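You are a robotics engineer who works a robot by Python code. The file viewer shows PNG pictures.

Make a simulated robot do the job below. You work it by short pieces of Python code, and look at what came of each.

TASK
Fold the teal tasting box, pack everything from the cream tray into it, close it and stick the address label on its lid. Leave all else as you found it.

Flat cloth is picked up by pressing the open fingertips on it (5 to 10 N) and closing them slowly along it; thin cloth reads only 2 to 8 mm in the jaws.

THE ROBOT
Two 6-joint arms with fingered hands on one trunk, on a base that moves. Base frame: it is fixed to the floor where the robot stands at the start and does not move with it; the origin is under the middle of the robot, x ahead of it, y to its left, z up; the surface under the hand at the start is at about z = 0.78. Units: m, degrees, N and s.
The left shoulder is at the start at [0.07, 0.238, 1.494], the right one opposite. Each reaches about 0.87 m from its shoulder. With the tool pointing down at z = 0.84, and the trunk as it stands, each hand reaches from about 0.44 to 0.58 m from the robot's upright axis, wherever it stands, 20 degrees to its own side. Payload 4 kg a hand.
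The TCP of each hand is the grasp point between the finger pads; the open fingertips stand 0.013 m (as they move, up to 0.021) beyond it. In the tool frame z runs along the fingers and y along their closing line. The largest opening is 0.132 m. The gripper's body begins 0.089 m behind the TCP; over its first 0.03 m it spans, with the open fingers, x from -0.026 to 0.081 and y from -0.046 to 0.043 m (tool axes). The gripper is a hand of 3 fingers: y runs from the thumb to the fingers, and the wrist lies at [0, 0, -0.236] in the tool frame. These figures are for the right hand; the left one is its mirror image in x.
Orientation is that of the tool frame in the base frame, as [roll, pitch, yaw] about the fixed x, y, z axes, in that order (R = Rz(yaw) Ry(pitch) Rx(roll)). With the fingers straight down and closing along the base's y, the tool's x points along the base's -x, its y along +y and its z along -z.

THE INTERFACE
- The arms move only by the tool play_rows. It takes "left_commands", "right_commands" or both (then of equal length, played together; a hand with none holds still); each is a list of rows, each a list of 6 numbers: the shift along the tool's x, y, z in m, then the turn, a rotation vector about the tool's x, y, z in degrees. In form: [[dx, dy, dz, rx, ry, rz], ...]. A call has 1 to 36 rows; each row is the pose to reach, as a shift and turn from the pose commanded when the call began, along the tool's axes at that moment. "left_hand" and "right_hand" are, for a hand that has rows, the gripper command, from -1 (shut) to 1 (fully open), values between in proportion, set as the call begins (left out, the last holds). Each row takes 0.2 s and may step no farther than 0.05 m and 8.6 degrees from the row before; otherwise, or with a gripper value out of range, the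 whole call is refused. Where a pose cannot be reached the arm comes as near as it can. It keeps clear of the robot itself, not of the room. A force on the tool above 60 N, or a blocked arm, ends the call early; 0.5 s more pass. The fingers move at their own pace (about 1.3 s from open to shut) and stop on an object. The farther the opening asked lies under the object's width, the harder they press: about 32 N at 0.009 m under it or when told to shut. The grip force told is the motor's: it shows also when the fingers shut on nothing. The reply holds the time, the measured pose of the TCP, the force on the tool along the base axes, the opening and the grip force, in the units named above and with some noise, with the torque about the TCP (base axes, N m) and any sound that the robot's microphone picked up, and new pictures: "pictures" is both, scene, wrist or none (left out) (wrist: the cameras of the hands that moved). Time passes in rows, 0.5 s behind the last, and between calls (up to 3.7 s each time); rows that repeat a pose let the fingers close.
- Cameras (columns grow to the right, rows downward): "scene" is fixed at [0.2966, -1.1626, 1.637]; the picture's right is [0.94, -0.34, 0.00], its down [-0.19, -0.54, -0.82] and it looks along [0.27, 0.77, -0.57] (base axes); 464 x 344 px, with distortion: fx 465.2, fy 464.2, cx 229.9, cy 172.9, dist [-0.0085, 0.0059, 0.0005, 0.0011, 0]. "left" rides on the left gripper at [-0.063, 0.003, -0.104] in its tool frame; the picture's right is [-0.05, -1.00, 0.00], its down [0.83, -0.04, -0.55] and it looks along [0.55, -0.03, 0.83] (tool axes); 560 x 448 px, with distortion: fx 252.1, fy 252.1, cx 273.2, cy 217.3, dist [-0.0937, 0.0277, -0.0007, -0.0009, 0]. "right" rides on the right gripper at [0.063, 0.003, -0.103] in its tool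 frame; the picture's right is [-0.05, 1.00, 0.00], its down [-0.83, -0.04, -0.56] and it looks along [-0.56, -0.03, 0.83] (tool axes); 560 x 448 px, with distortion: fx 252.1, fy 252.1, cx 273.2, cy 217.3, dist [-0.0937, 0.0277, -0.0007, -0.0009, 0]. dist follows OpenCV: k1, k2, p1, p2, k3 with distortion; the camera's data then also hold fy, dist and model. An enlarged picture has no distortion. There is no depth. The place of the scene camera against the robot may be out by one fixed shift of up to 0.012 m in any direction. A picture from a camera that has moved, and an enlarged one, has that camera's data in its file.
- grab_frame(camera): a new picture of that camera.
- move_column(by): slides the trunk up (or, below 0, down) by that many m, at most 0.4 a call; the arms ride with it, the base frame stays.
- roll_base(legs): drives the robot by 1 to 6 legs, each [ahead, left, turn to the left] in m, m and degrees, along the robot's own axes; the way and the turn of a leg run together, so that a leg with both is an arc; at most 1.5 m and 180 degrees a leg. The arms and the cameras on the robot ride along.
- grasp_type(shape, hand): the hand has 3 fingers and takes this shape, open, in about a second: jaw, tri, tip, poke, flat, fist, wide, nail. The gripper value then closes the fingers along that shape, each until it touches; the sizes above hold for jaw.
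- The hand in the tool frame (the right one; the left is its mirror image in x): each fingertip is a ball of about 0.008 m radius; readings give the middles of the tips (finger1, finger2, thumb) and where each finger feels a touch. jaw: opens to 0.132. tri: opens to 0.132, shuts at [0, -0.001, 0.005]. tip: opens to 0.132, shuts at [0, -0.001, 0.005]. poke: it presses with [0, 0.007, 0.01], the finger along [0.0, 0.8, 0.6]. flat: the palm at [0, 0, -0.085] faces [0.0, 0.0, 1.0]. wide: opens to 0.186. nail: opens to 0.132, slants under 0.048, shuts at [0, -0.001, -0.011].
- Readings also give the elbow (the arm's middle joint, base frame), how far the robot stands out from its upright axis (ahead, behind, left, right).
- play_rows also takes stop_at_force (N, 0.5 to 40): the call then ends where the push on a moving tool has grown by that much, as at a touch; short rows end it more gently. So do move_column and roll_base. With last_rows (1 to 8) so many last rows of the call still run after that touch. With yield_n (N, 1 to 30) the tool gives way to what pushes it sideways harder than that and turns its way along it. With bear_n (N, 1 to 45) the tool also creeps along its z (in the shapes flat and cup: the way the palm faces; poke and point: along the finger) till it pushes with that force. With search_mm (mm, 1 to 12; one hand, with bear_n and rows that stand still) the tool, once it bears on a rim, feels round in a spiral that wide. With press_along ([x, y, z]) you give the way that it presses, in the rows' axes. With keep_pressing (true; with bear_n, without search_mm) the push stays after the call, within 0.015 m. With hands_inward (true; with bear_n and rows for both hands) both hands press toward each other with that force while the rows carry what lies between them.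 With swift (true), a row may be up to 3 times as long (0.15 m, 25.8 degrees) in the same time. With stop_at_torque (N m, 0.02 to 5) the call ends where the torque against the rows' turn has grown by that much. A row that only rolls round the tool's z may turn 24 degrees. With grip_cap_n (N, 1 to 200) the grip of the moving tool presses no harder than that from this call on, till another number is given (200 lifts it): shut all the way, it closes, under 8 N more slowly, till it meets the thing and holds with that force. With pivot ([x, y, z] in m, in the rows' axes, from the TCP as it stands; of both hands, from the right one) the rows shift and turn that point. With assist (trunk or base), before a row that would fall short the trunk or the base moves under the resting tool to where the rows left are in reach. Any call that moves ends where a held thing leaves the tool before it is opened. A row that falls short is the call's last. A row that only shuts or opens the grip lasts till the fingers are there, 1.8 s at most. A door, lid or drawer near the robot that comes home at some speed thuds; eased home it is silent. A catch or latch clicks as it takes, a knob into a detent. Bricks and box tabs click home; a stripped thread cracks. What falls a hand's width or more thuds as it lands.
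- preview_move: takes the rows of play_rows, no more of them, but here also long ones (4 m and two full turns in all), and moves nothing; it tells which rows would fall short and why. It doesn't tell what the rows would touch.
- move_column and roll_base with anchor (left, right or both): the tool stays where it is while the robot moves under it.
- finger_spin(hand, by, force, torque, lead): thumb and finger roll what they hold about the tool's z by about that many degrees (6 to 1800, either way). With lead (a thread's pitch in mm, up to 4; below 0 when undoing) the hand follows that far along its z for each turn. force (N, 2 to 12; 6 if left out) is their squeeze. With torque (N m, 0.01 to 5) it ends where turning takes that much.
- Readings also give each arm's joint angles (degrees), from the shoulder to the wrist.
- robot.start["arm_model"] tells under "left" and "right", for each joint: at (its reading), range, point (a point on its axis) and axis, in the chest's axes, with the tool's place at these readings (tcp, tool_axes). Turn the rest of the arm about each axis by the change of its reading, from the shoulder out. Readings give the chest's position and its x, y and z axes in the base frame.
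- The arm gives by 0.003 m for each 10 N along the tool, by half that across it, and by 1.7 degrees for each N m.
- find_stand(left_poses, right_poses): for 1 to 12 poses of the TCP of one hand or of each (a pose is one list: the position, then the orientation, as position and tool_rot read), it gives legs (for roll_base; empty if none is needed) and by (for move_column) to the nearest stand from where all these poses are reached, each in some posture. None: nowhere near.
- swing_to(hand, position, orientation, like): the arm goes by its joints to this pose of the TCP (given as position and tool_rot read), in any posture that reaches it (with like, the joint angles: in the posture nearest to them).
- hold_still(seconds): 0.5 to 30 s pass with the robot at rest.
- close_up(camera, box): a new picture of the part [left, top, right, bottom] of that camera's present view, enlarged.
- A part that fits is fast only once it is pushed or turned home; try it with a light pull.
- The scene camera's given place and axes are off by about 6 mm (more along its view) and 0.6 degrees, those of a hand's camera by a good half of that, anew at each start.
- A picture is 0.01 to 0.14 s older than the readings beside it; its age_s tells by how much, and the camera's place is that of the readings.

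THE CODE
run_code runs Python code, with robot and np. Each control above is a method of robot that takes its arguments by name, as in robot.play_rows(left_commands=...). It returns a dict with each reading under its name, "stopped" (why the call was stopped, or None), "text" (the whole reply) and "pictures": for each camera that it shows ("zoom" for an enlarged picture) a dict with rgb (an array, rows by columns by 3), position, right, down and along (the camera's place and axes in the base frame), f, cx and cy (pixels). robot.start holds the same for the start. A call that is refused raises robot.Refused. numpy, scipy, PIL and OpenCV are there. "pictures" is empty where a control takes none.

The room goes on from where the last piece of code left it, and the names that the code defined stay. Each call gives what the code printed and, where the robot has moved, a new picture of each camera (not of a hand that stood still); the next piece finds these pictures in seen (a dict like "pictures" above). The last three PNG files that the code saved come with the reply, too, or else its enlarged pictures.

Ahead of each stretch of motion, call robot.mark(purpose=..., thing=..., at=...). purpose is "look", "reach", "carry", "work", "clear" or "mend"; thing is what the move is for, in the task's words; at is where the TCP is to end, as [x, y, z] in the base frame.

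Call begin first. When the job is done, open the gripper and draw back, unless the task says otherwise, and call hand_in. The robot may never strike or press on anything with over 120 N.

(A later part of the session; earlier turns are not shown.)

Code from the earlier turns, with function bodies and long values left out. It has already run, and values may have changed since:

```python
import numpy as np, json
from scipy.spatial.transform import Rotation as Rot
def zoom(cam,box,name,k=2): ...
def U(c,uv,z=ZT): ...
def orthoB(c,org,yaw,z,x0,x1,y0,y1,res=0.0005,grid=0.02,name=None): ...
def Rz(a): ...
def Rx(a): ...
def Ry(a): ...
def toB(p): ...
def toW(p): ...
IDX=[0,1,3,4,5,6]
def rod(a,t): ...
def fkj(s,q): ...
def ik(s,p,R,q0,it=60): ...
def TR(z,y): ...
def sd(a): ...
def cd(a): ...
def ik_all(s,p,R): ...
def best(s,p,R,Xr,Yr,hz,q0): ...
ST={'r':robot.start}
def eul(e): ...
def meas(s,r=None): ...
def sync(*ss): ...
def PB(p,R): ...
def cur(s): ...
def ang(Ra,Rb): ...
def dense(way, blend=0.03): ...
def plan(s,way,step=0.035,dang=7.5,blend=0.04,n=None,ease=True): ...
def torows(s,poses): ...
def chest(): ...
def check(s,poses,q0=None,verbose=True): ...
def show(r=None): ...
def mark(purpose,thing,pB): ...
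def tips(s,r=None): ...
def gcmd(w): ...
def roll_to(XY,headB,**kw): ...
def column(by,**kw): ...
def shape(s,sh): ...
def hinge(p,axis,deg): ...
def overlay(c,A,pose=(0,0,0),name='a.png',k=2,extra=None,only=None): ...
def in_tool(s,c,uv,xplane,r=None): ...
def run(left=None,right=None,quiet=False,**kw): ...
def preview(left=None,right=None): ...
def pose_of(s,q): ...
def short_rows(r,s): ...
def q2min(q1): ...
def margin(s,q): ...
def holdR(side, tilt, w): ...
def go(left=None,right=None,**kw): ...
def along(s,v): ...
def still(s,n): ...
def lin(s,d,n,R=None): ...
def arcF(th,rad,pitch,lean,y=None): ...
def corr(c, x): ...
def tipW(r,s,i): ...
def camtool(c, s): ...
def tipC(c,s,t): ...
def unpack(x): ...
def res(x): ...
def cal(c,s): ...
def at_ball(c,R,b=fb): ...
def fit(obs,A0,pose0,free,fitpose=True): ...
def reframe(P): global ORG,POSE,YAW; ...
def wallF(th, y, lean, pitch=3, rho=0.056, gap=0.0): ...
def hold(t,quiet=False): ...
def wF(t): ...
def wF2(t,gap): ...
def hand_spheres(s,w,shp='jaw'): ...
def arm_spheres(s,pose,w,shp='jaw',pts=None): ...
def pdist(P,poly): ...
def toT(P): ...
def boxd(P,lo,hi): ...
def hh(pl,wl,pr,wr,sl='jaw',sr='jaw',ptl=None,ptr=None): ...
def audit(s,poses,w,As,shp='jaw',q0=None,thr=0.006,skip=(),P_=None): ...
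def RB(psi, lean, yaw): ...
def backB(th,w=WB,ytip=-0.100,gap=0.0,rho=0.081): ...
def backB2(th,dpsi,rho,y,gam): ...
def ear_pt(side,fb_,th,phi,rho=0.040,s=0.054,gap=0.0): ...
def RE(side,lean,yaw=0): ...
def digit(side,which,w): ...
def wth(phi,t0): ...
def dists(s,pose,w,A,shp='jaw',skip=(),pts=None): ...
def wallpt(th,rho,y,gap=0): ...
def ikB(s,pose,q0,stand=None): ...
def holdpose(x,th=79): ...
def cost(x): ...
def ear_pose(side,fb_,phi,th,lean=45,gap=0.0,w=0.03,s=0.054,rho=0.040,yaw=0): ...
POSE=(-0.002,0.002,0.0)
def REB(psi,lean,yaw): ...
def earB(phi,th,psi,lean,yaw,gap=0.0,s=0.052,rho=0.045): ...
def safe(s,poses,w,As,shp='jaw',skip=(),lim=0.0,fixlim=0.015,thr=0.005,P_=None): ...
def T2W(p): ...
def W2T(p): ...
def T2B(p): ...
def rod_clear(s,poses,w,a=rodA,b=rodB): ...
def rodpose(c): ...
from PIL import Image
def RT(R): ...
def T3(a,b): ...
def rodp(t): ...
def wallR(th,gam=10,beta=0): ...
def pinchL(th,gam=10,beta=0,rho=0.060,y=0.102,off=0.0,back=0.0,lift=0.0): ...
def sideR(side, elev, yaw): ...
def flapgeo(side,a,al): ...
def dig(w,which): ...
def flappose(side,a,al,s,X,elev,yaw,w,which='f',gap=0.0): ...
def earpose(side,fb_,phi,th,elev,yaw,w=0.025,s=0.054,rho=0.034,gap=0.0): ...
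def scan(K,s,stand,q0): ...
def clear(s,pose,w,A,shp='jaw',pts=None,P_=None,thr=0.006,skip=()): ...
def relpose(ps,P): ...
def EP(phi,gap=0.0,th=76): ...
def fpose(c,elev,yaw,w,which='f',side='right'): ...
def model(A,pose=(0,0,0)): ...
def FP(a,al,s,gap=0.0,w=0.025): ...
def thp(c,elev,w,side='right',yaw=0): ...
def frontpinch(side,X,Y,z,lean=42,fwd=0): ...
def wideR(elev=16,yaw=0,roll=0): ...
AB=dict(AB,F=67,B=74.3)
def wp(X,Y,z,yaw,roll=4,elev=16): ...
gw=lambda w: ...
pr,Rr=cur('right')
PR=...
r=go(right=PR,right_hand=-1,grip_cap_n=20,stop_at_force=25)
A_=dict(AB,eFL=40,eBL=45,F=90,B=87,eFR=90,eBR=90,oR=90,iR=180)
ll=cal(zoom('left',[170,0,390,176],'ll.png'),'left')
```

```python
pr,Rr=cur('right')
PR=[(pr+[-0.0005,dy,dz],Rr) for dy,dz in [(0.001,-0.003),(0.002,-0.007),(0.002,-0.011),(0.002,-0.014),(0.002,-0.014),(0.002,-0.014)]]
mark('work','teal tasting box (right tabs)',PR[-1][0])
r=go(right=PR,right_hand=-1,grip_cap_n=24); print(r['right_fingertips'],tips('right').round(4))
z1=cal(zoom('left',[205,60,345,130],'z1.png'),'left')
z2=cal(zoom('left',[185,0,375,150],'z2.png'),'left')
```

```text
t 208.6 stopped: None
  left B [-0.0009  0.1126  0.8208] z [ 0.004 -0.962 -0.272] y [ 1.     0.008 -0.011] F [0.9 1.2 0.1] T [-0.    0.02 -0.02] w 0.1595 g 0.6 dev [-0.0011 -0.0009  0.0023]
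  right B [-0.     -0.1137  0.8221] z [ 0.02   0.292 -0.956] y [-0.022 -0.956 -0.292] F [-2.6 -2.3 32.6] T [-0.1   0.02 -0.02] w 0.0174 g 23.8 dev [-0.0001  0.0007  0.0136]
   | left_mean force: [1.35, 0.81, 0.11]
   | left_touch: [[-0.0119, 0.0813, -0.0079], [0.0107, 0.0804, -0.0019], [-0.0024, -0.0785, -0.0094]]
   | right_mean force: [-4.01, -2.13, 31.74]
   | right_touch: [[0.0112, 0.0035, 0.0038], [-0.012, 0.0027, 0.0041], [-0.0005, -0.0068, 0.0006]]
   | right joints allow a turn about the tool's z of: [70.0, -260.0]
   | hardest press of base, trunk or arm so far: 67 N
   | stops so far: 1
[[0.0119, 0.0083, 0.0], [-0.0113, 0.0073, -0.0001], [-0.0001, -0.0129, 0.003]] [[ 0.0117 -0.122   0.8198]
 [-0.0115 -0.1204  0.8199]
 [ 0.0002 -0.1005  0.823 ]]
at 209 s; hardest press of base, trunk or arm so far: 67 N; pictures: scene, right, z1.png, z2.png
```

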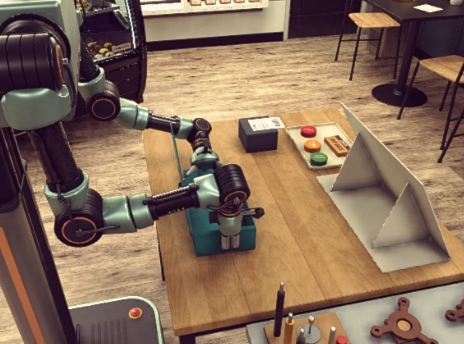

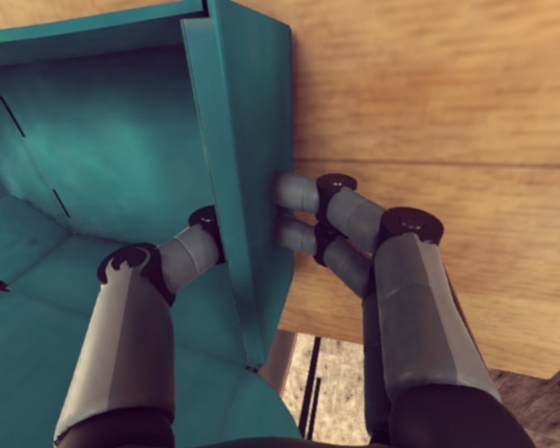

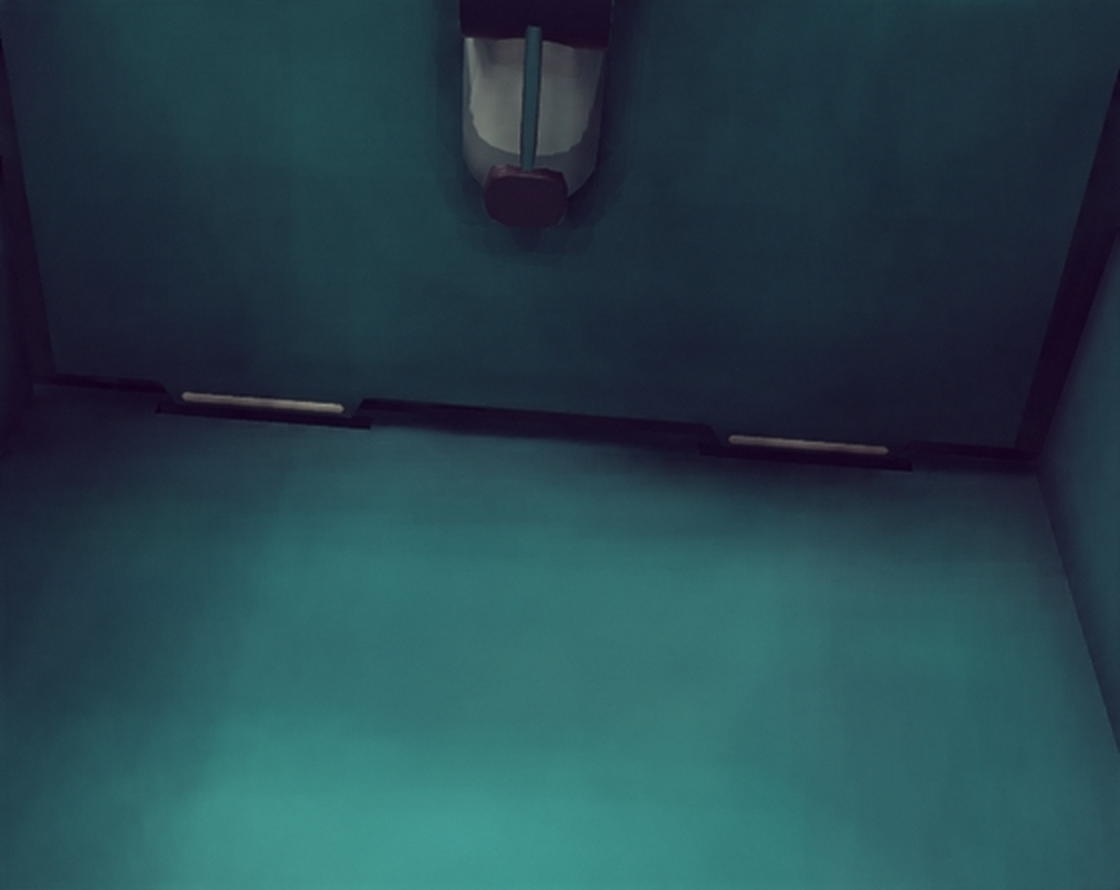

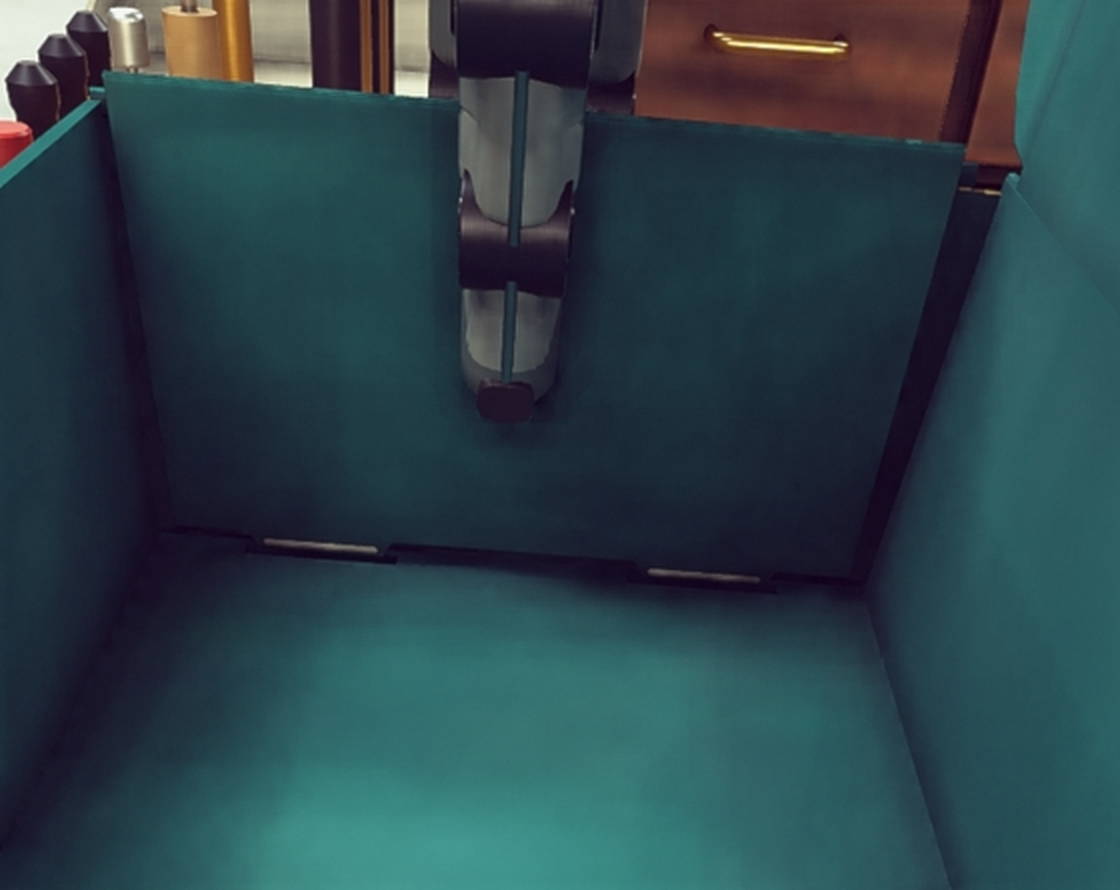

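```python
mark('work','teal tasting box (right tabs)',cur('left')[0])
r=go(left=still('left',8),left_hand=-1,grip_cap_n=30); print(tips('left').round(4),tips('right').round(4))
z1=cal(zoom('left',[205,60,345,130],'z1.png'),'left')
z2=cal(zoom('left',[185,0,375,150],'z2.png'),'left')
```

```text
t 210.7 stopped: None
  left B [0.0001 0.1148 0.8193] z [ 0.003 -0.961 -0.275] y [ 1.     0.006 -0.013] F [ 2.   3.9 -0.3] T [0.03 0.06 0.17] w 0.1539 g 29.6 dev [-0.0001  0.0014  0.0008]
  right B [ 0.0003 -0.1119  0.823 ] z [ 0.021  0.289 -0.957] y [-0.02  -0.957 -0.289] F [-4.  -3.1 29.4] T [-0.06  0.02  0.03] w 0.0174 g 23.8 dev [0.0003 0.0025 0.0145]
   | left_mean force: [2.36, 3.32, 0.54]
   | left_touch: [[-0.0122, 0.0779, -0.0066], [0.0114, 0.0787, 0.0004], [-0.0005, -0.0753, -0.0064]]
   | right_mean force: [-3.56, -2.71, 30.01]
   | right_touch: [[0.0107, 0.0028, 0.004], [-0.0126, 0.003, 0.0037], [-0.0003, -0.0068, 0.001]]
   | left joints allow a turn about the tool's z of: [150.0, -190.0]
   | hardest press of base, trunk or arm so far: 67 N
   | stops so far: 1
[[ 0.0848  0.1146  0.8301]
 [ 0.0838  0.1199  0.8067]
 [-0.0825  0.1153  0.8211]] [[ 0.0123 -0.1184  0.8208]
 [-0.0111 -0.1187  0.8208]
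 [ 0.0005 -0.0987  0.8239]]
at 211 s; hardest press of base, trunk or arm so far: 67 N; pictures: scene, left, z1.png, z2.png
```

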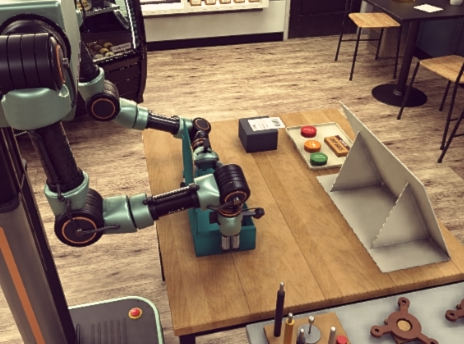

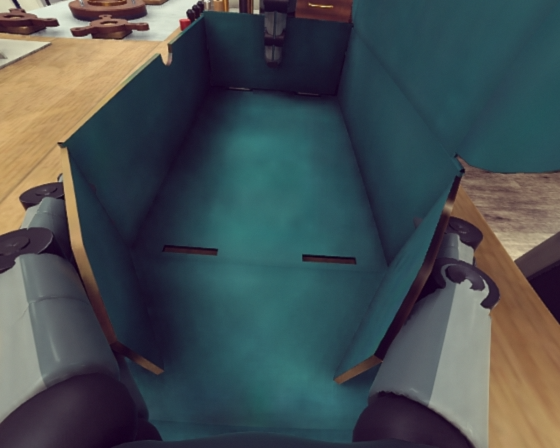

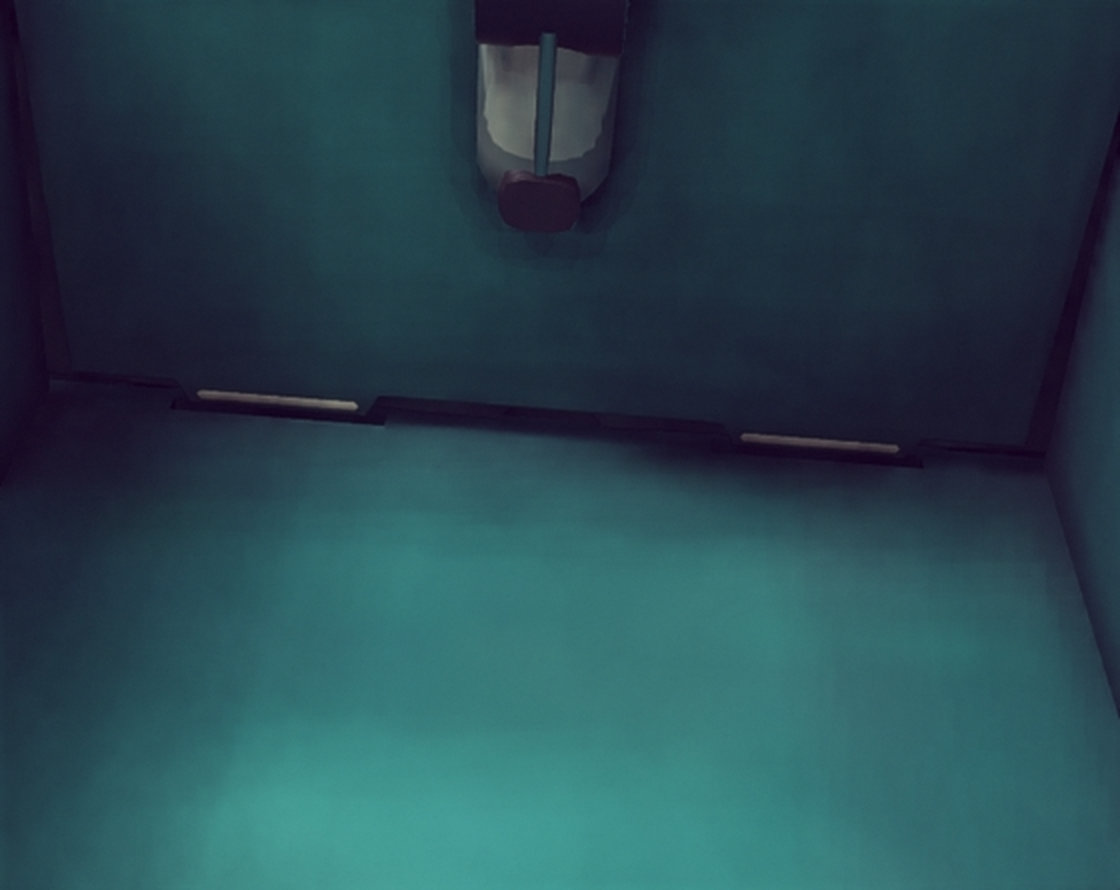

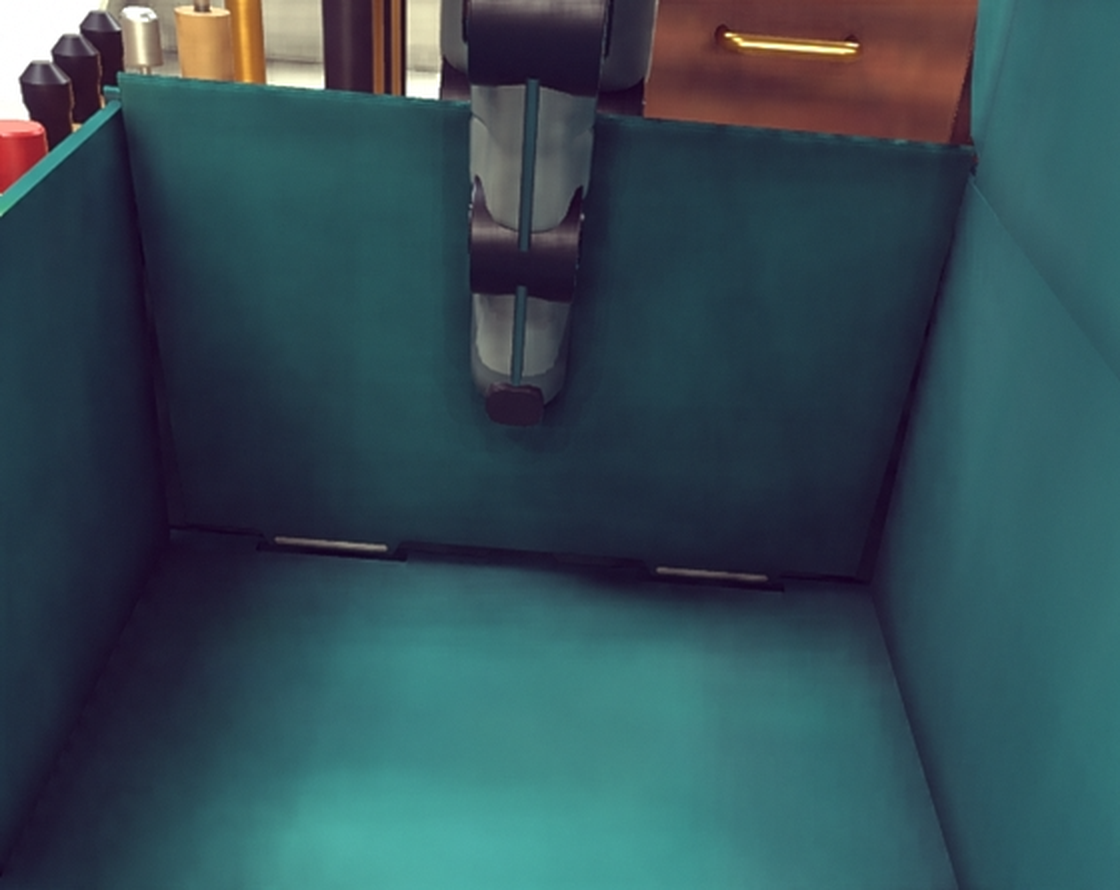

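```python
r=go(left=still('left',1),left_hand=gw(0.1615),quiet=True)
pr,Rr=cur('right')
mark('work','teal tasting box (right tabs)',pr+[0,0,0.004])
r=go(right=[(pr+[0,0,0.003],Rr)]*5,right_hand=-1,grip_cap_n=7); print(tips('left').round(4),tips('right').round(4))
z1=cal(zoom('left',[215,70,335,110],'z1.png'),'left')
z2=cal(zoom('left',[185,0,375,150],'z2.png'),'left')
```

```text
t 214.9 stopped: None
  left B [0.0038 0.1156 0.8194] z [ 0.009 -0.961 -0.275] y [ 1.     0.013 -0.013] F [ 0.1  1.  -0.5] T [ 0.03  0.   -0.02] w 0.1587 g 0.8 dev [0.0037 0.0022 0.0009]
  right B [ 0.0009 -0.1118  0.8152] z [ 0.011  0.291 -0.957] y [-0.023 -0.957 -0.291] F [0.6 2.5 4.9] T [-0.01 -0.01 -0.01] w 0.0146 g 7.3 dev [0.0008 0.0027 0.0037]
   | left_mean force: [-0.68, 0.71, 0.22]
   | right_mean force: [0.38, 1.16, 7.53]
   | right_touch: [[0.0108, 0.0039, 0.0042], [-0.0118, 0.0043, 0.0045], [0.0004, -0.0064, 0.0019]]
   | right joints allow a turn about the tool's z of: [70.0, -260.0]
   | hardest press of base, trunk or arm so far: 67 N
   | stops so far: 1
[[ 0.0901  0.1155  0.8312]
 [ 0.0886  0.1215  0.8069]
 [-0.0829  0.1181  0.8213]] [[ 0.0132 -0.122   0.8099]
 [-0.0112 -0.1213  0.8099]
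 [ 0.0012 -0.0991  0.8158]]
at 215 s; hardest press of base, trunk or arm so far: 67 N; pictures: scene, right, left, z1.png, z2.png
```

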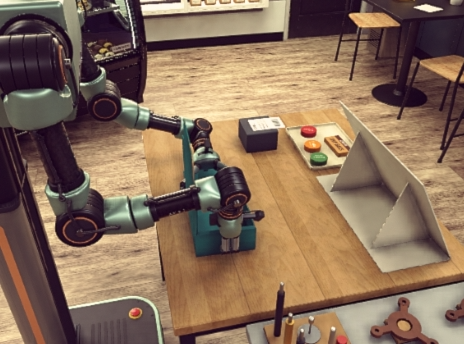

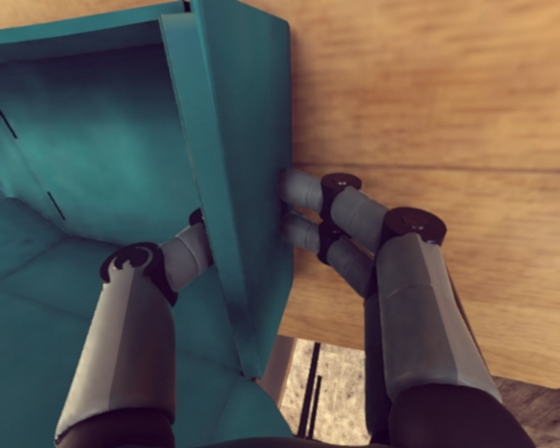

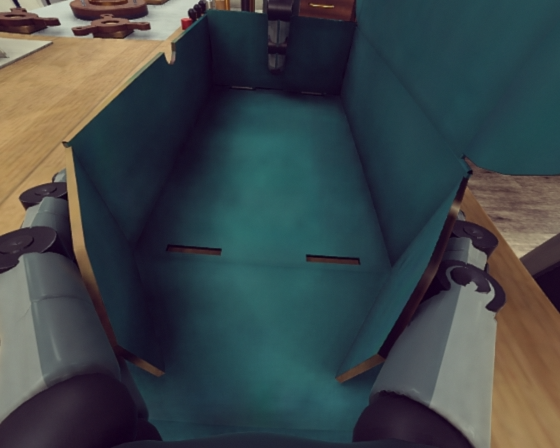

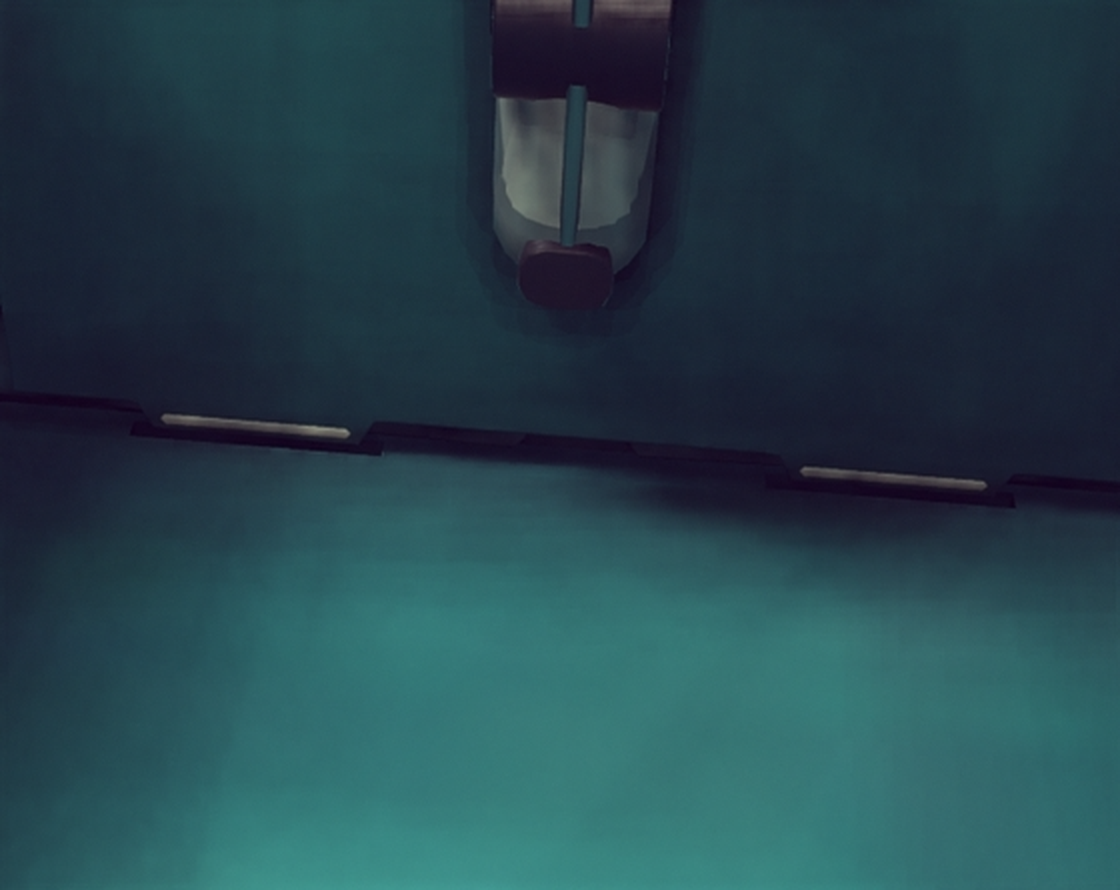

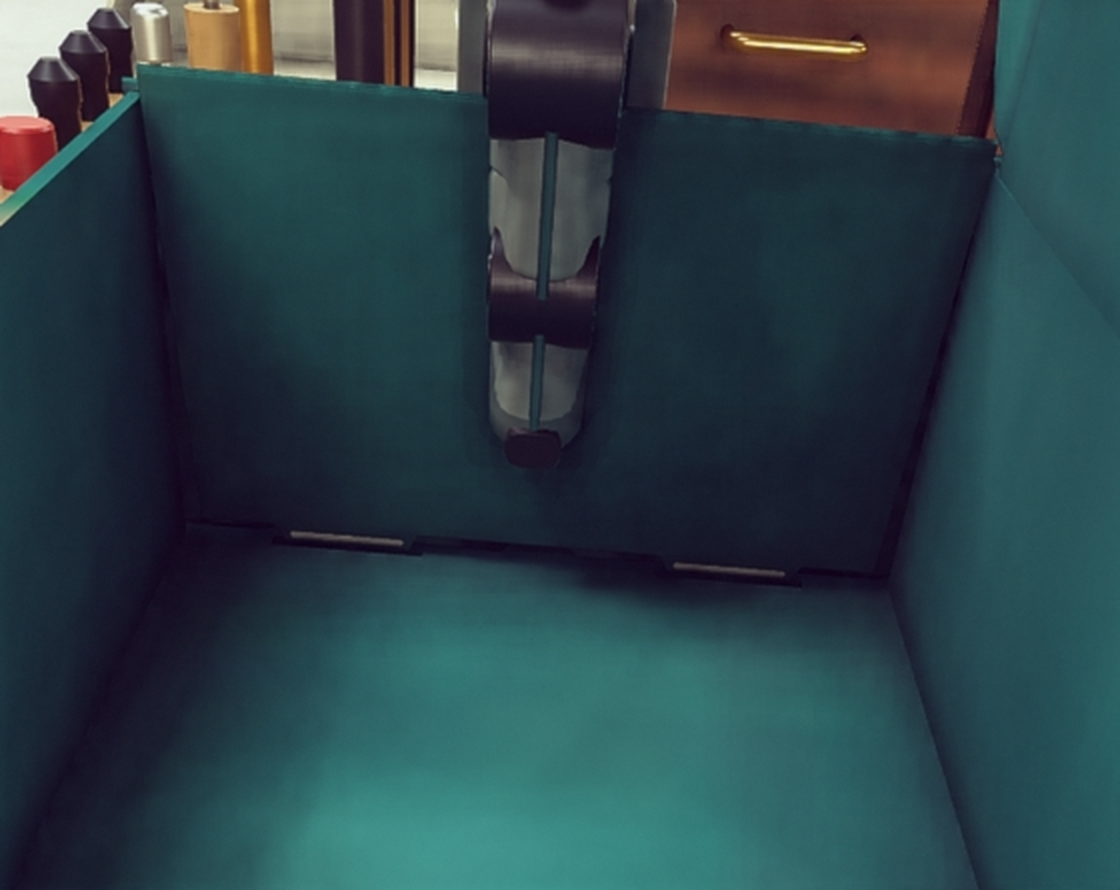

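```python
def pressL(lean,Ytop=-0.109,ztop=0.8635,w=0.07,Xc=0.002,gap=0.0):
    R=holdR('left',lean,w); B=np.array([[0.012,w/2+0.008,0.005],[0,-w/2-0.009,0.004]])@R.T
    mid=B.mean(0); return np.array([Xc,Ytop,ztop+0.008+gap])-mid,R
for lean in (55,65,75):
    ps=pressL(lean); print(lean,ps[0].round(4),(ps[0]+np.array([[0.012,0.043,0.005],[-0.012,0.043,0.005],[0,-0.044,0.004]])@ps[1].T).round(4).tolist(),hh(ps,0.07,cur('right'),0.008))
sync('right'); pR=cur('right')
rs=[]
for lean in (60,70):
  for X in (-0.42,-0.47,-0.52,-0.56):
    for Y in (0.0,-0.025,-0.05,-0.075):
      for Z in (1.343,1.40,1.46):
        st=(X,Y,0,Z); ml,ol=scan([pressL(lean)],'left',st,[20,-5,0,60,50,-80,0]); mr,o=scan([pR],'right',st,ST['r']['right_joint angles'])
        rs.append((round(min(ml,mr),1),round(ml,1),round(mr,1),lean,st,ol[0][0][IDX].round().tolist(),o[0][0][IDX].round().tolist()))
for x in sorted(rs,reverse=True)[:10]: print(x)
def wpose(ps):
    p,R_=PB(*ps); return [float(v) for v in p]+[float(v) for v in Rot.from_matrix(R_).as_euler('xyz',degrees=True)]
print(robot.find_stand(left_poses=[wpose(pressL(65))],right_poses=[wpose(pR)])['text'])
```

```text
55 [ 0.0016 -0.1088  0.879 ] [[0.0458, -0.106, 0.8712], [0.0436, -0.1197, 0.8908], [-0.0418, -0.112, 0.8718]] ('fctip', 'cam', np.float64(18.0))
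65 [ 0.0016 -0.1075  0.8788] [[0.0459, -0.1069, 0.8713], [0.0431, -0.1171, 0.8929], [-0.0419, -0.1111, 0.8717]] ('fctip', 'palm', np.float64(19.0))
75 [ 0.0016 -0.1062  0.8785] [[0.0459, -0.1079, 0.8714], [0.0428, -0.1141, 0.8944], [-0.0419, -0.1101, 0.8716]] ('fctip', 'palm', np.float64(18.6))
(5.7, 6.3, 5.7, 60, (-0.56, -0.025, 0, 1.4), [44.0, -11.0, 11.0, 63.0, -61.0, -33.0], [33.0, -8.0, 42.0, 10.0, -74.0, 93.0])
(4.5, 4.5, 4.5, 70, (-0.52, 0.0, 0, 1.4), [40.0, -11.0, 11.0, 73.0, -65.0, -42.0], [21.0, -6.0, 60.0, 11.0, -81.0, 92.0])
(3.7, 6.9, 3.7, 60, (-0.56, -0.05, 0, 1.4), [38.0, -8.0, 23.0, 60.0, -66.0, -28.0], [34.0, -11.0, 40.0, 8.0, -72.0, 95.0])
(3.7, 5.1, 3.7, 70, (-0.56, -0.025, 0, 1.343), [35.0, -9.0, 33.0, 67.0, -73.0, -25.0], [29.0, -9.0, 59.0, 9.0, -86.0, 95.0])
(3.5, 3.5, 6.4, 70, (-0.56, 0.0, 0, 1.343), [37.0, -12.0, 28.0, 66.0, -70.0, -27.0], [28.0, -6.0, 60.0, 11.0, -87.0, 94.0])
(1.9, 5.0, 1.9, 70, (-0.52, -0.025, 0, 1.4), [33.0, -9.0, 24.0, 70.0, -69.0, -36.0], [22.0, -9.0, 59.0, 8.0, -80.0, 93.0])
(1.8, 8.6, 1.8, 60, (-0.56, -0.075, 0, 1.4), [36.0, -6.0, 27.0, 60.0, -69.0, -27.0], [35.0, -13.0, 36.0, 7.0, -70.0, 97.0])
(1.2, 7.1, 1.2, 70, (-0.56, -0.05, 0, 1.343), [33.0, -7.0, 36.0, 68.0, -75.0, -24.0], [29.0, -12.0, 57.0, 6.0, -85.0, 97.0])
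(1.2, 3.3, 1.2, 60, (-0.56, -0.05, 0, 1.343), [29.0, -10.0, 51.0, 53.0, -76.0, -12.0], [29.0, -12.0, 57.0, 6.0, -85.0, 97.0])
(1.0, 1.0, 3.7, 60, (-0.56, -0.025, 0, 1.343), [30.0, -12.0, 48.0, 51.0, -74.0, -12.0], [29.0, -9.0, 59.0, 9.0, -86.0, 95.0])
legs: None
by: None
at 215 s; hardest press of base, trunk or arm so far: 67 N; pictures: scene
```

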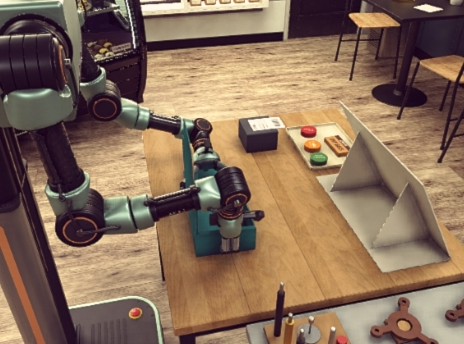

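```python
pr,Rr=cur('right'); print(ST['r']['right_fingertips'])
mark('work','teal tasting box (right tabs)',pr+[0,0.005,0.004])
r=go(right=[(pr+[0,0.002,0.003],Rr),(pr+[0,0.004,0.005],Rr),(pr+[0,0.004,0.005],Rr),(pr+[0,0.004,0.005],Rr)],right_hand=gcmd(0.018)); print(tips('right').round(4))
z1=cal(zoom('left',[215,70,335,110],'z1.png'),'left')
zs=cal(zoom('scene',[175,190,275,265],'zs.png'),'scene')
```

```text
[[0.0125, 0.0111, 0.0022], [-0.0119, 0.011, 0.0022], [0.0, -0.0123, 0.0031]]
t 216.2 stopped: None
  left B [0.0037 0.1153 0.8192] z [ 0.009 -0.961 -0.277] y [ 1.     0.013 -0.013] F [0.  1.4 0.4] T [ 0.04  0.01 -0.02] w 0.1555 g 0.5 dev [0.0035 0.0019 0.0007]
  right B [-0.0001 -0.1109  0.8169] z [ 0.008  0.286 -0.958] y [-0.026 -0.958 -0.286] F [-0.4 -1.3 -0.4] T [-0.02 -0.   -0.02] w 0.0186 g 0.1 dev [-0.001  -0.0031 -0.0033]
   | left_mean force: [-0.31, 0.65, 0.77]
   | left_touch: [-, -, [-0.0009, -0.0782, -0.0089]]
   | right_mean force: [-0.36, -1.32, 0.31]
   | right_touch: [[0.0118, 0.0065, 0.0047], [-0.0127, 0.0076, 0.0049], [-0.0002, -0.0084, 0.0012]]
   | right joints allow a turn about the tool's z of: [70.0, -260.0]
   | hardest press of base, trunk or arm so far: 67 N
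   | stops so far: 1
[[ 0.0117 -0.1221  0.8103]
 [-0.0127 -0.1219  0.8101]
 [ 0.0006 -0.0945  0.8174]]
at 216 s; hardest press of base, trunk or arm so far: 67 N; pictures: scene, right, z1.png, zs.png
```

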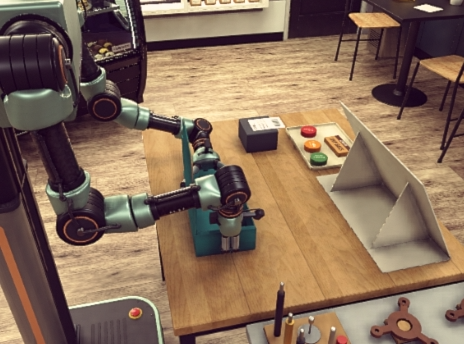

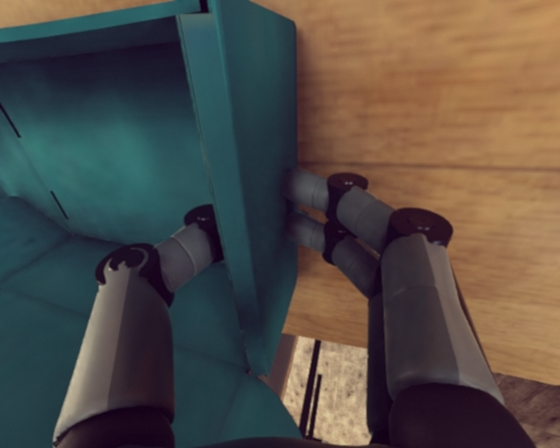

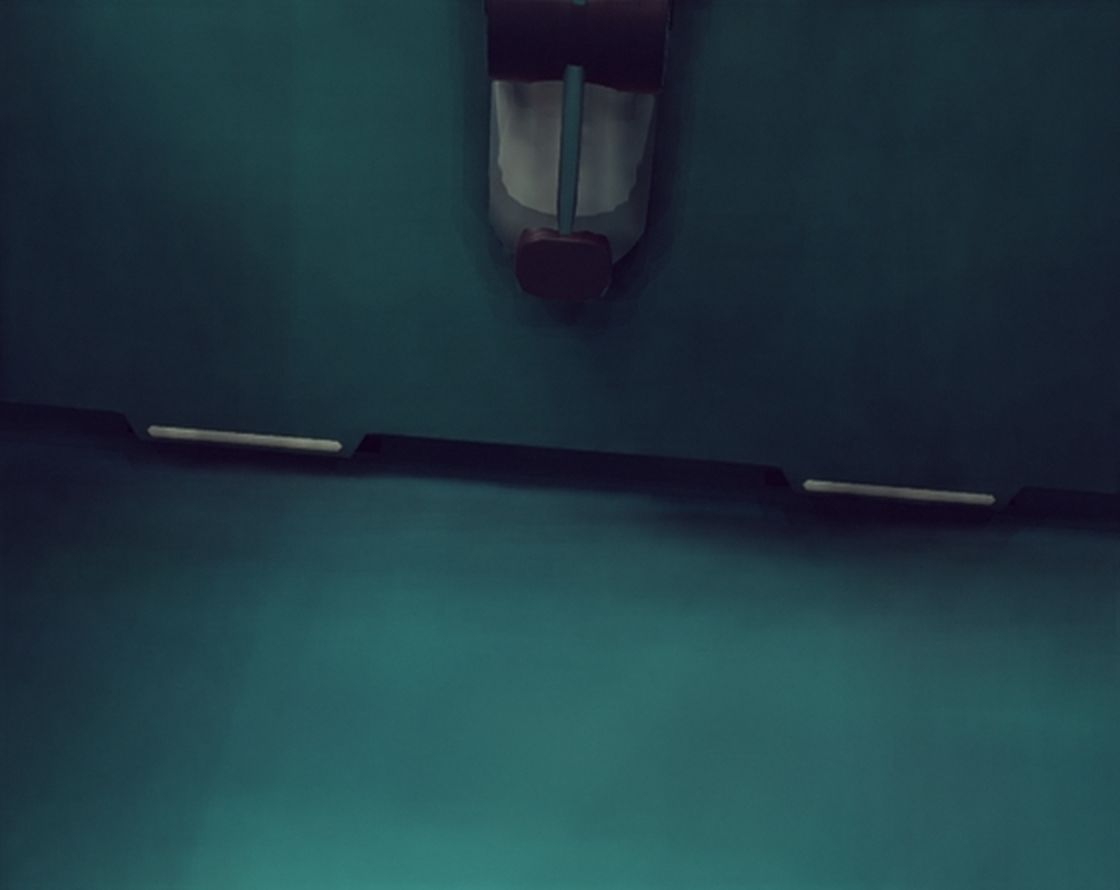

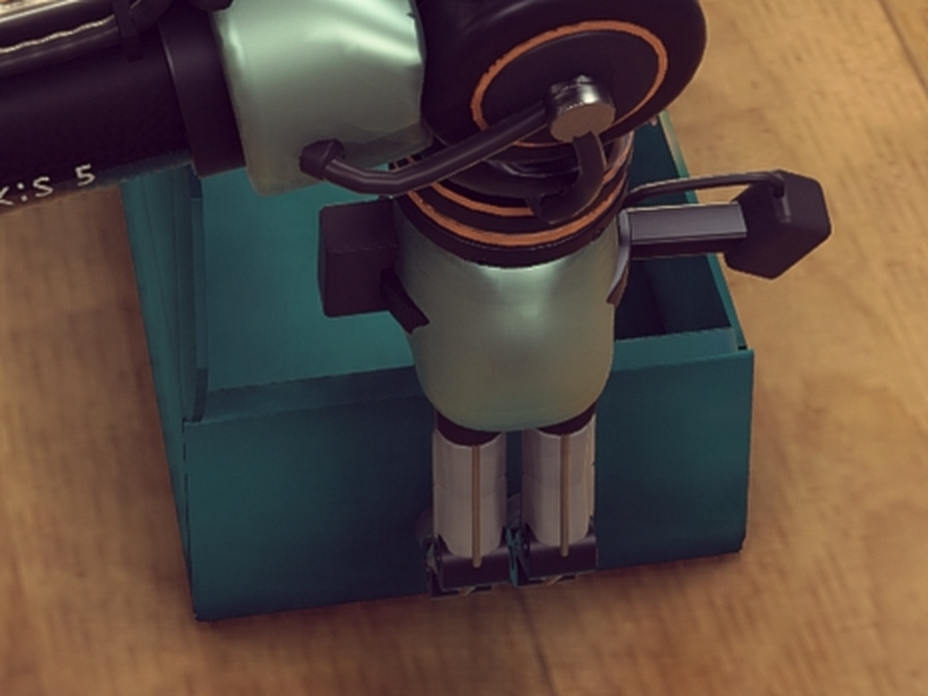

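```python
import inspect, time
show()
print(ST['r']['text'])
zs=zoom('scene',[130,90,330,240],'a.png')
for cam,n in (('left','b.png'),('right','c.png')):
    r=robot.grab_frame(camera=cam); c=r['pictures'][cam]; I=Image.fromarray(c['rgb']); I.resize((1120,896),Image.LANCZOS).save(n)
```

```text
t 216.2 stopped: None
  left B [0.0037 0.1153 0.8192] z [ 0.009 -0.961 -0.277] y [ 1.     0.013 -0.013] F [0.  1.4 0.4] T [ 0.04  0.01 -0.02] w 0.1555 g 0.5 dev [0.0035 0.0019 0.0007]
  right B [-0.0001 -0.1109  0.8169] z [ 0.008  0.286 -0.958] y [-0.026 -0.958 -0.286] F [-0.4 -1.3 -0.4] T [-0.02 -0.   -0.02] w 0.0186 g 0.1 dev [-0.001  -0.0031 -0.0033]
   | left_mean force: [-0.31, 0.65, 0.77]
   | left_touch: [-, -, [-0.0009, -0.0782, -0.0089]]
   | right_mean force: [-0.36, -1.32, 0.31]
   | right_touch: [[0.0118, 0.0065, 0.0047], [-0.0127, 0.0076, 0.0049], [-0.0002, -0.0084, 0.0012]]
   | right joints allow a turn about the tool's z of: [70.0, -260.0]
   | hardest press of base, trunk or arm so far: 67 N
   | stops so far: 1
time: 216.2
left_position: [0.6119, -0.1191, 0.8192]
left_tool_rot: [-177.4, 73.9, 85.5]
left_force: [0.2, 1.4, 0.4]
left_mean force: [-0.31, 0.65, 0.77]
left_ft_torque: [0.04, 0.0, -0.02]
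left_width: 0.1555
left_finger_force: 0.5
left_shape: wide
left_fingertips: [[-0.0127, 0.0861, -0.0023], [0.0123, 0.085, -0.0014], [0.0002, -0.0867, -0.0037]]
left_touch: [-, -, [-0.0009, -0.0782, -0.0089]]
left_joint angles: [9.4, 4.4, 0.0, 57.8, 78.6, -87.2, -22.2]
left_elbow: [0.36, 0.1182, 1.0333]
right_position: [0.5776, -0.3427, 0.8169]
right_tool_rot: [-163.4, 0.0, -9.3]
right_force: [-0.6, -1.2, -0.4]
right_mean force: [-0.36, -1.32, 0.31]
right_ft_torque: [-0.02, 0.0, -0.02]
right_width: 0.0186
right_finger_force: 0.1
right_shape: jaw
right_fingertips: [[0.0121, 0.0123, 0.0032], [-0.0123, 0.0128, 0.0033], [0.0003, -0.0159, 0.0042]]
right_touch: [[0.0118, 0.0065, 0.0047], [-0.0127, 0.0076, 0.0049], [-0.0002, -0.0084, 0.0012]]
right_joint angles: [-0.7, 0.8, 0.0, 99.9, 17.6, -97.7, 95.7]
right_elbow: [0.2526, -0.3744, 1.0244]
right joints allow a turn about the tool's z of: [70.0, -260.0]
trunk travel left (down, up): [-0.79, 0.15]
robot x, y, heading: [0.1798, -0.1258, -6.1]
stands out: [0.524, 0.265, 0.326, 0.294]
chest position: [0.1835, -0.1242, 1.3438]
chest axes: [[0.9942, -0.1073, -0.0018], [0.1073, 0.9942, 0.0], [0.0018, -0.0002, 1.0]]
hardest press of base, trunk or arm so far: 67 N
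stops so far: 1
at 216 s; hardest press of base, trunk or arm so far: 67 N; pictures: a.png, b.png, c.png
```

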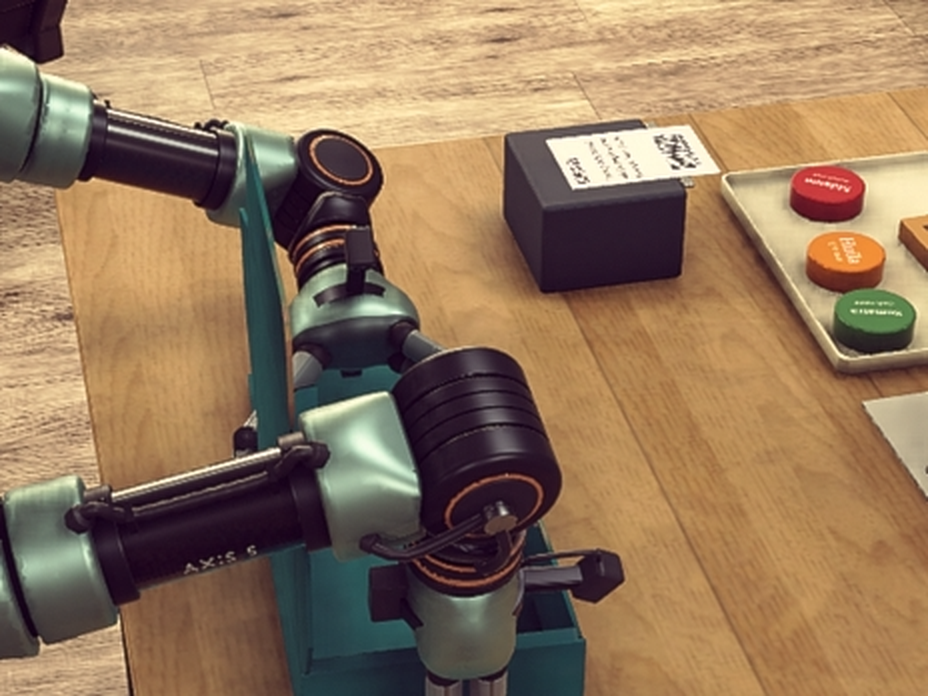

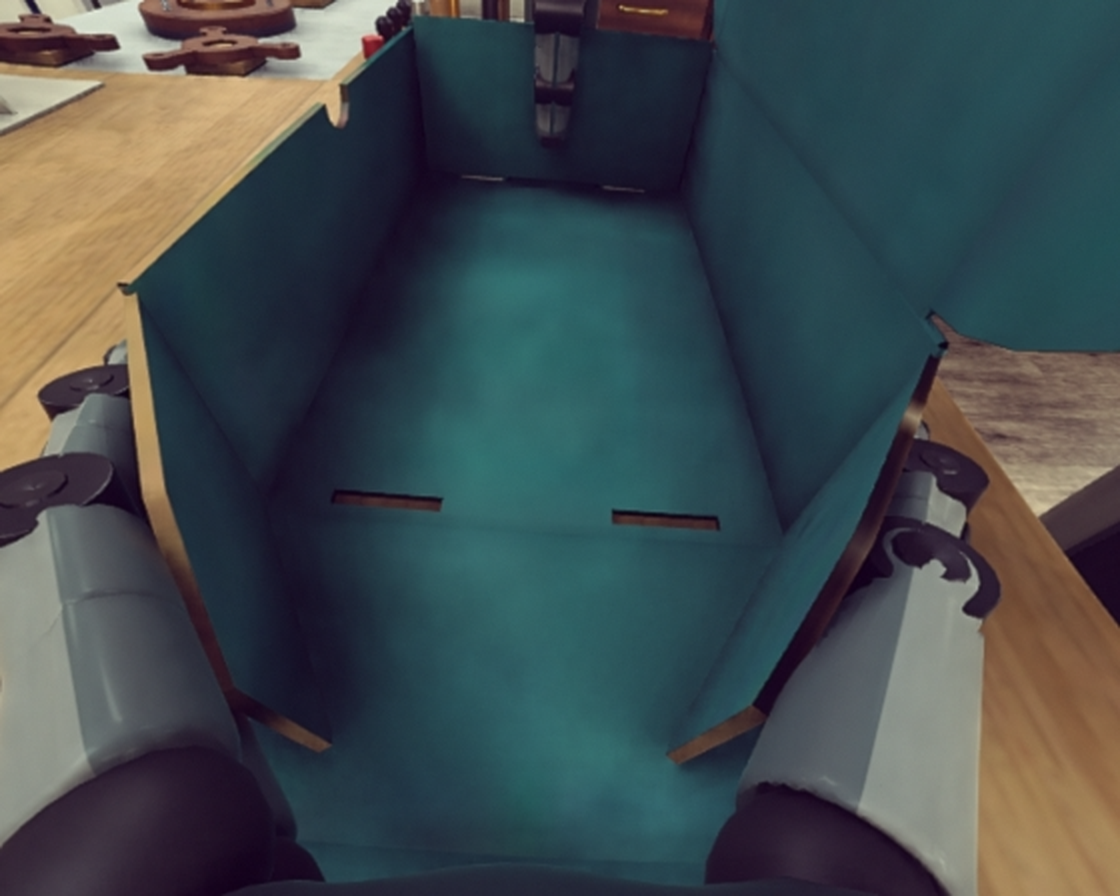

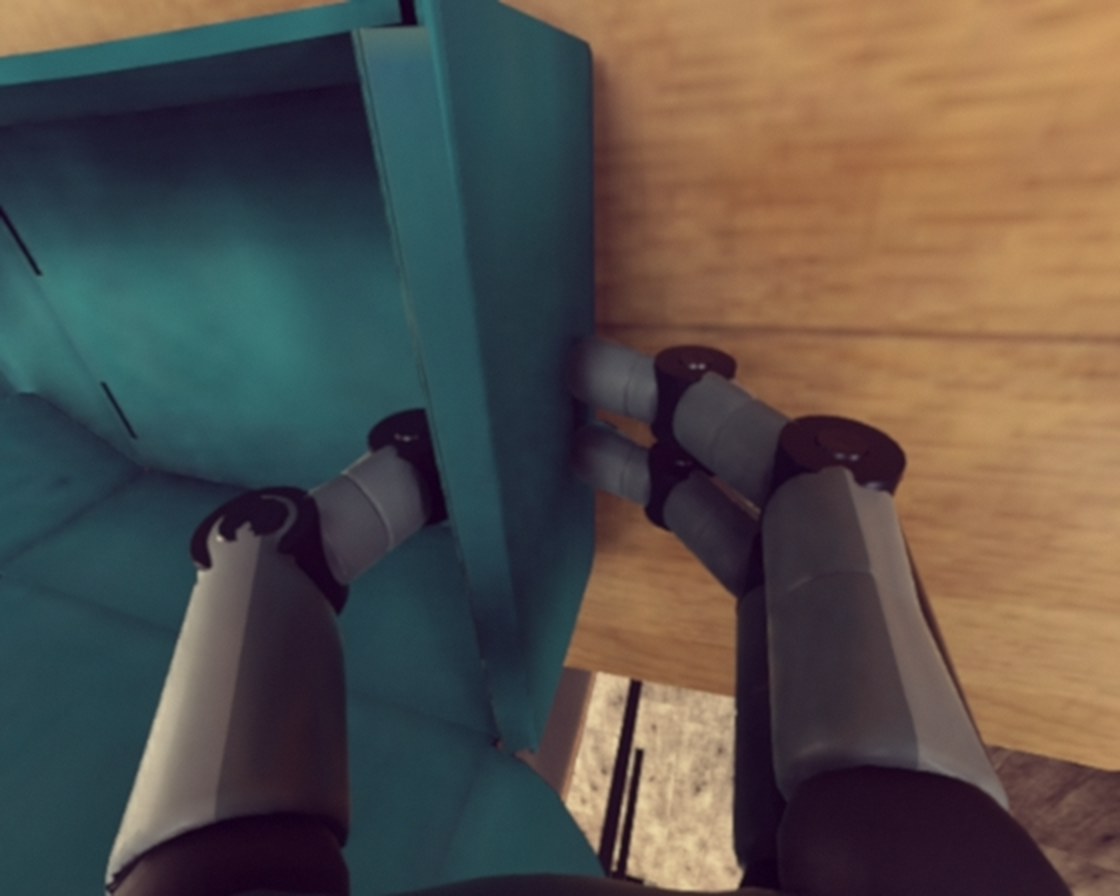

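```python
A=dict(AB); print(A)
M=model(A,POSE)
for k in M: print(k, M[k].round(4).tolist())
```

```text
{'F': 67, 'B': 74.3, 'eFR': 128, 'eBR': 93, 'oR': 90, 'iR': 90}
base [[0.076, 0.1185, 0.7828], [0.076, -0.1185, 0.7828], [-0.076, -0.1185, 0.7828], [-0.076, 0.1185, 0.7828]]
F [[0.076, 0.116, 0.7828], [0.1053, 0.116, 0.8518], [0.1053, 0.011, 0.8518], [0.101, 0.0, 0.8417], [0.1053, -0.011, 0.8518], [0.1053, -0.116, 0.8518], [0.076, -0.116, 0.7828]]
B [[-0.076, 0.116, 0.7828], [-0.0963, 0.116, 0.855], [-0.0963, -0.116, 0.855], [-0.076, -0.116, 0.7828]]
lid [[-0.0963, 0.108, 0.855], [-0.1361, 0.108, 0.9965], [-0.1361, -0.108, 0.9965], [-0.0963, -0.108, 0.855]]
T [[-0.1361, 0.103, 0.9965], [-0.1496, 0.103, 1.0447], [-0.1529, 0.097, 1.0562], [-0.1542, 0.083, 1.061], [-0.1542, -0.083, 1.061], [-0.1529, -0.097, 1.0562], [-0.1496, -0.103, 1.0447], [-0.1361, -0.103, 0.9965]]
eFL [[0.0776, 0.116, 0.7865], [0.0776, 0.186, 0.7865], [0.0787, 0.189, 0.7892], [0.0979, 0.189, 0.8343], [0.103, 0.165, 0.8463], [0.1041, 0.116, 0.8491]]
eBL [[-0.0771, 0.116, 0.7867], [-0.0771, 0.186, 0.7867], [-0.0779, 0.189, 0.7895], [-0.0912, 0.189, 0.8367], [-0.0947, 0.165, 0.8492], [-0.0955, 0.116, 0.8521]]
oL [[0.079, 0.1185, 0.7828], [0.079, 0.1935, 0.7828], [-0.079, 0.1935, 0.7828], [-0.079, 0.1185, 0.7828]]
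iL [[0.075, 0.1995, 0.7828], [0.072, 0.2715, 0.7828], [0.056, 0.2715, 0.7828], [0.054, 0.2755, 0.7828], [0.028, 0.2755, 0.7828], [0.026, 0.2715, 0.7828], [-0.026, 0.2715, 0.7828], [-0.028, 0.2755, 0.7828], [-0.054, 0.2755, 0.7828], [-0.056, 0.2715, 0.7828], [-0.072, 0.2715, 0.7828], [-0.075, 0.1995, 0.7828]]
dL [[-0.0963, 0.108, 0.855], [-0.0985, 0.127, 0.8627], [-0.1031, 0.146, 0.8791], [-0.1085, 0.161, 0.8983], [-0.1136, 0.172, 0.9166], [-0.1282, 0.172, 0.9686], [-0.1342, 0.108, 0.9898]]
slotL0 [[0.025, 0.111, 0.7828], [0.057, 0.111, 0.7828], [0.057, 0.1157, 0.7828], [0.025, 0.1157, 0.7828]]
slotL1 [[-0.025, 0.111, 0.7828], [-0.057, 0.111, 0.7828], [-0.057, 0.1157, 0.7828], [-0.025, 0.1157, 0.7828]]
eFR [[0.0776, -0.116, 0.7865], [0.0268, -0.0729, 0.808], [0.0258, -0.0711, 0.8117], [0.0449, -0.0711, 0.8568], [0.0674, -0.0858, 0.8614], [0.1041, -0.116, 0.8491]]
eBR [[-0.0771, -0.116, 0.7867], [-0.0098, -0.1123, 0.8056], [-0.0077, -0.1122, 0.8093], [-0.021, -0.1122, 0.8564], [-0.0476, -0.1134, 0.8625], [-0.0955, -0.116, 0.8521]]
oR [[0.079, -0.1185, 0.7828], [0.079, -0.1185, 0.8578], [-0.079, -0.1185, 0.8578], [-0.079, -0.1185, 0.7828]]
iR [[0.075, -0.1143, 0.862], [0.072, -0.0423, 0.862], [0.056, -0.0423, 0.862], [0.054, -0.0383, 0.862], [0.028, -0.0383, 0.862], [0.026, -0.0423, 0.862], [-0.026, -0.0423, 0.862], [-0.028, -0.0383, 0.862], [-0.054, -0.0383, 0.862], [-0.056, -0.0423, 0.862], [-0.072, -0.0423, 0.862], [-0.075, -0.1143, 0.862]]
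dR [[-0.0963, -0.108, 0.855], [-0.0985, -0.127, 0.8627], [-0.1031, -0.146, 0.8791], [-0.1085, -0.161, 0.8983], [-0.1136, -0.172, 0.9166], [-0.1282, -0.172, 0.9686], [-0.1342, -0.108, 0.9898]]
slotR0 [[0.025, -0.111, 0.7828], [0.057, -0.111, 0.7828], [0.057, -0.1157, 0.7828], [0.025, -0.1157, 0.7828]]
slotR1 [[-0.025, -0.111, 0.7828], [-0.057, -0.111, 0.7828], [-0.057, -0.1157, 0.7828], [-0.025, -0.1157, 0.7828]]
at 216 s; hardest press of base, trunk or arm so far: 67 N; pictures: none, as the robot has not moved
```

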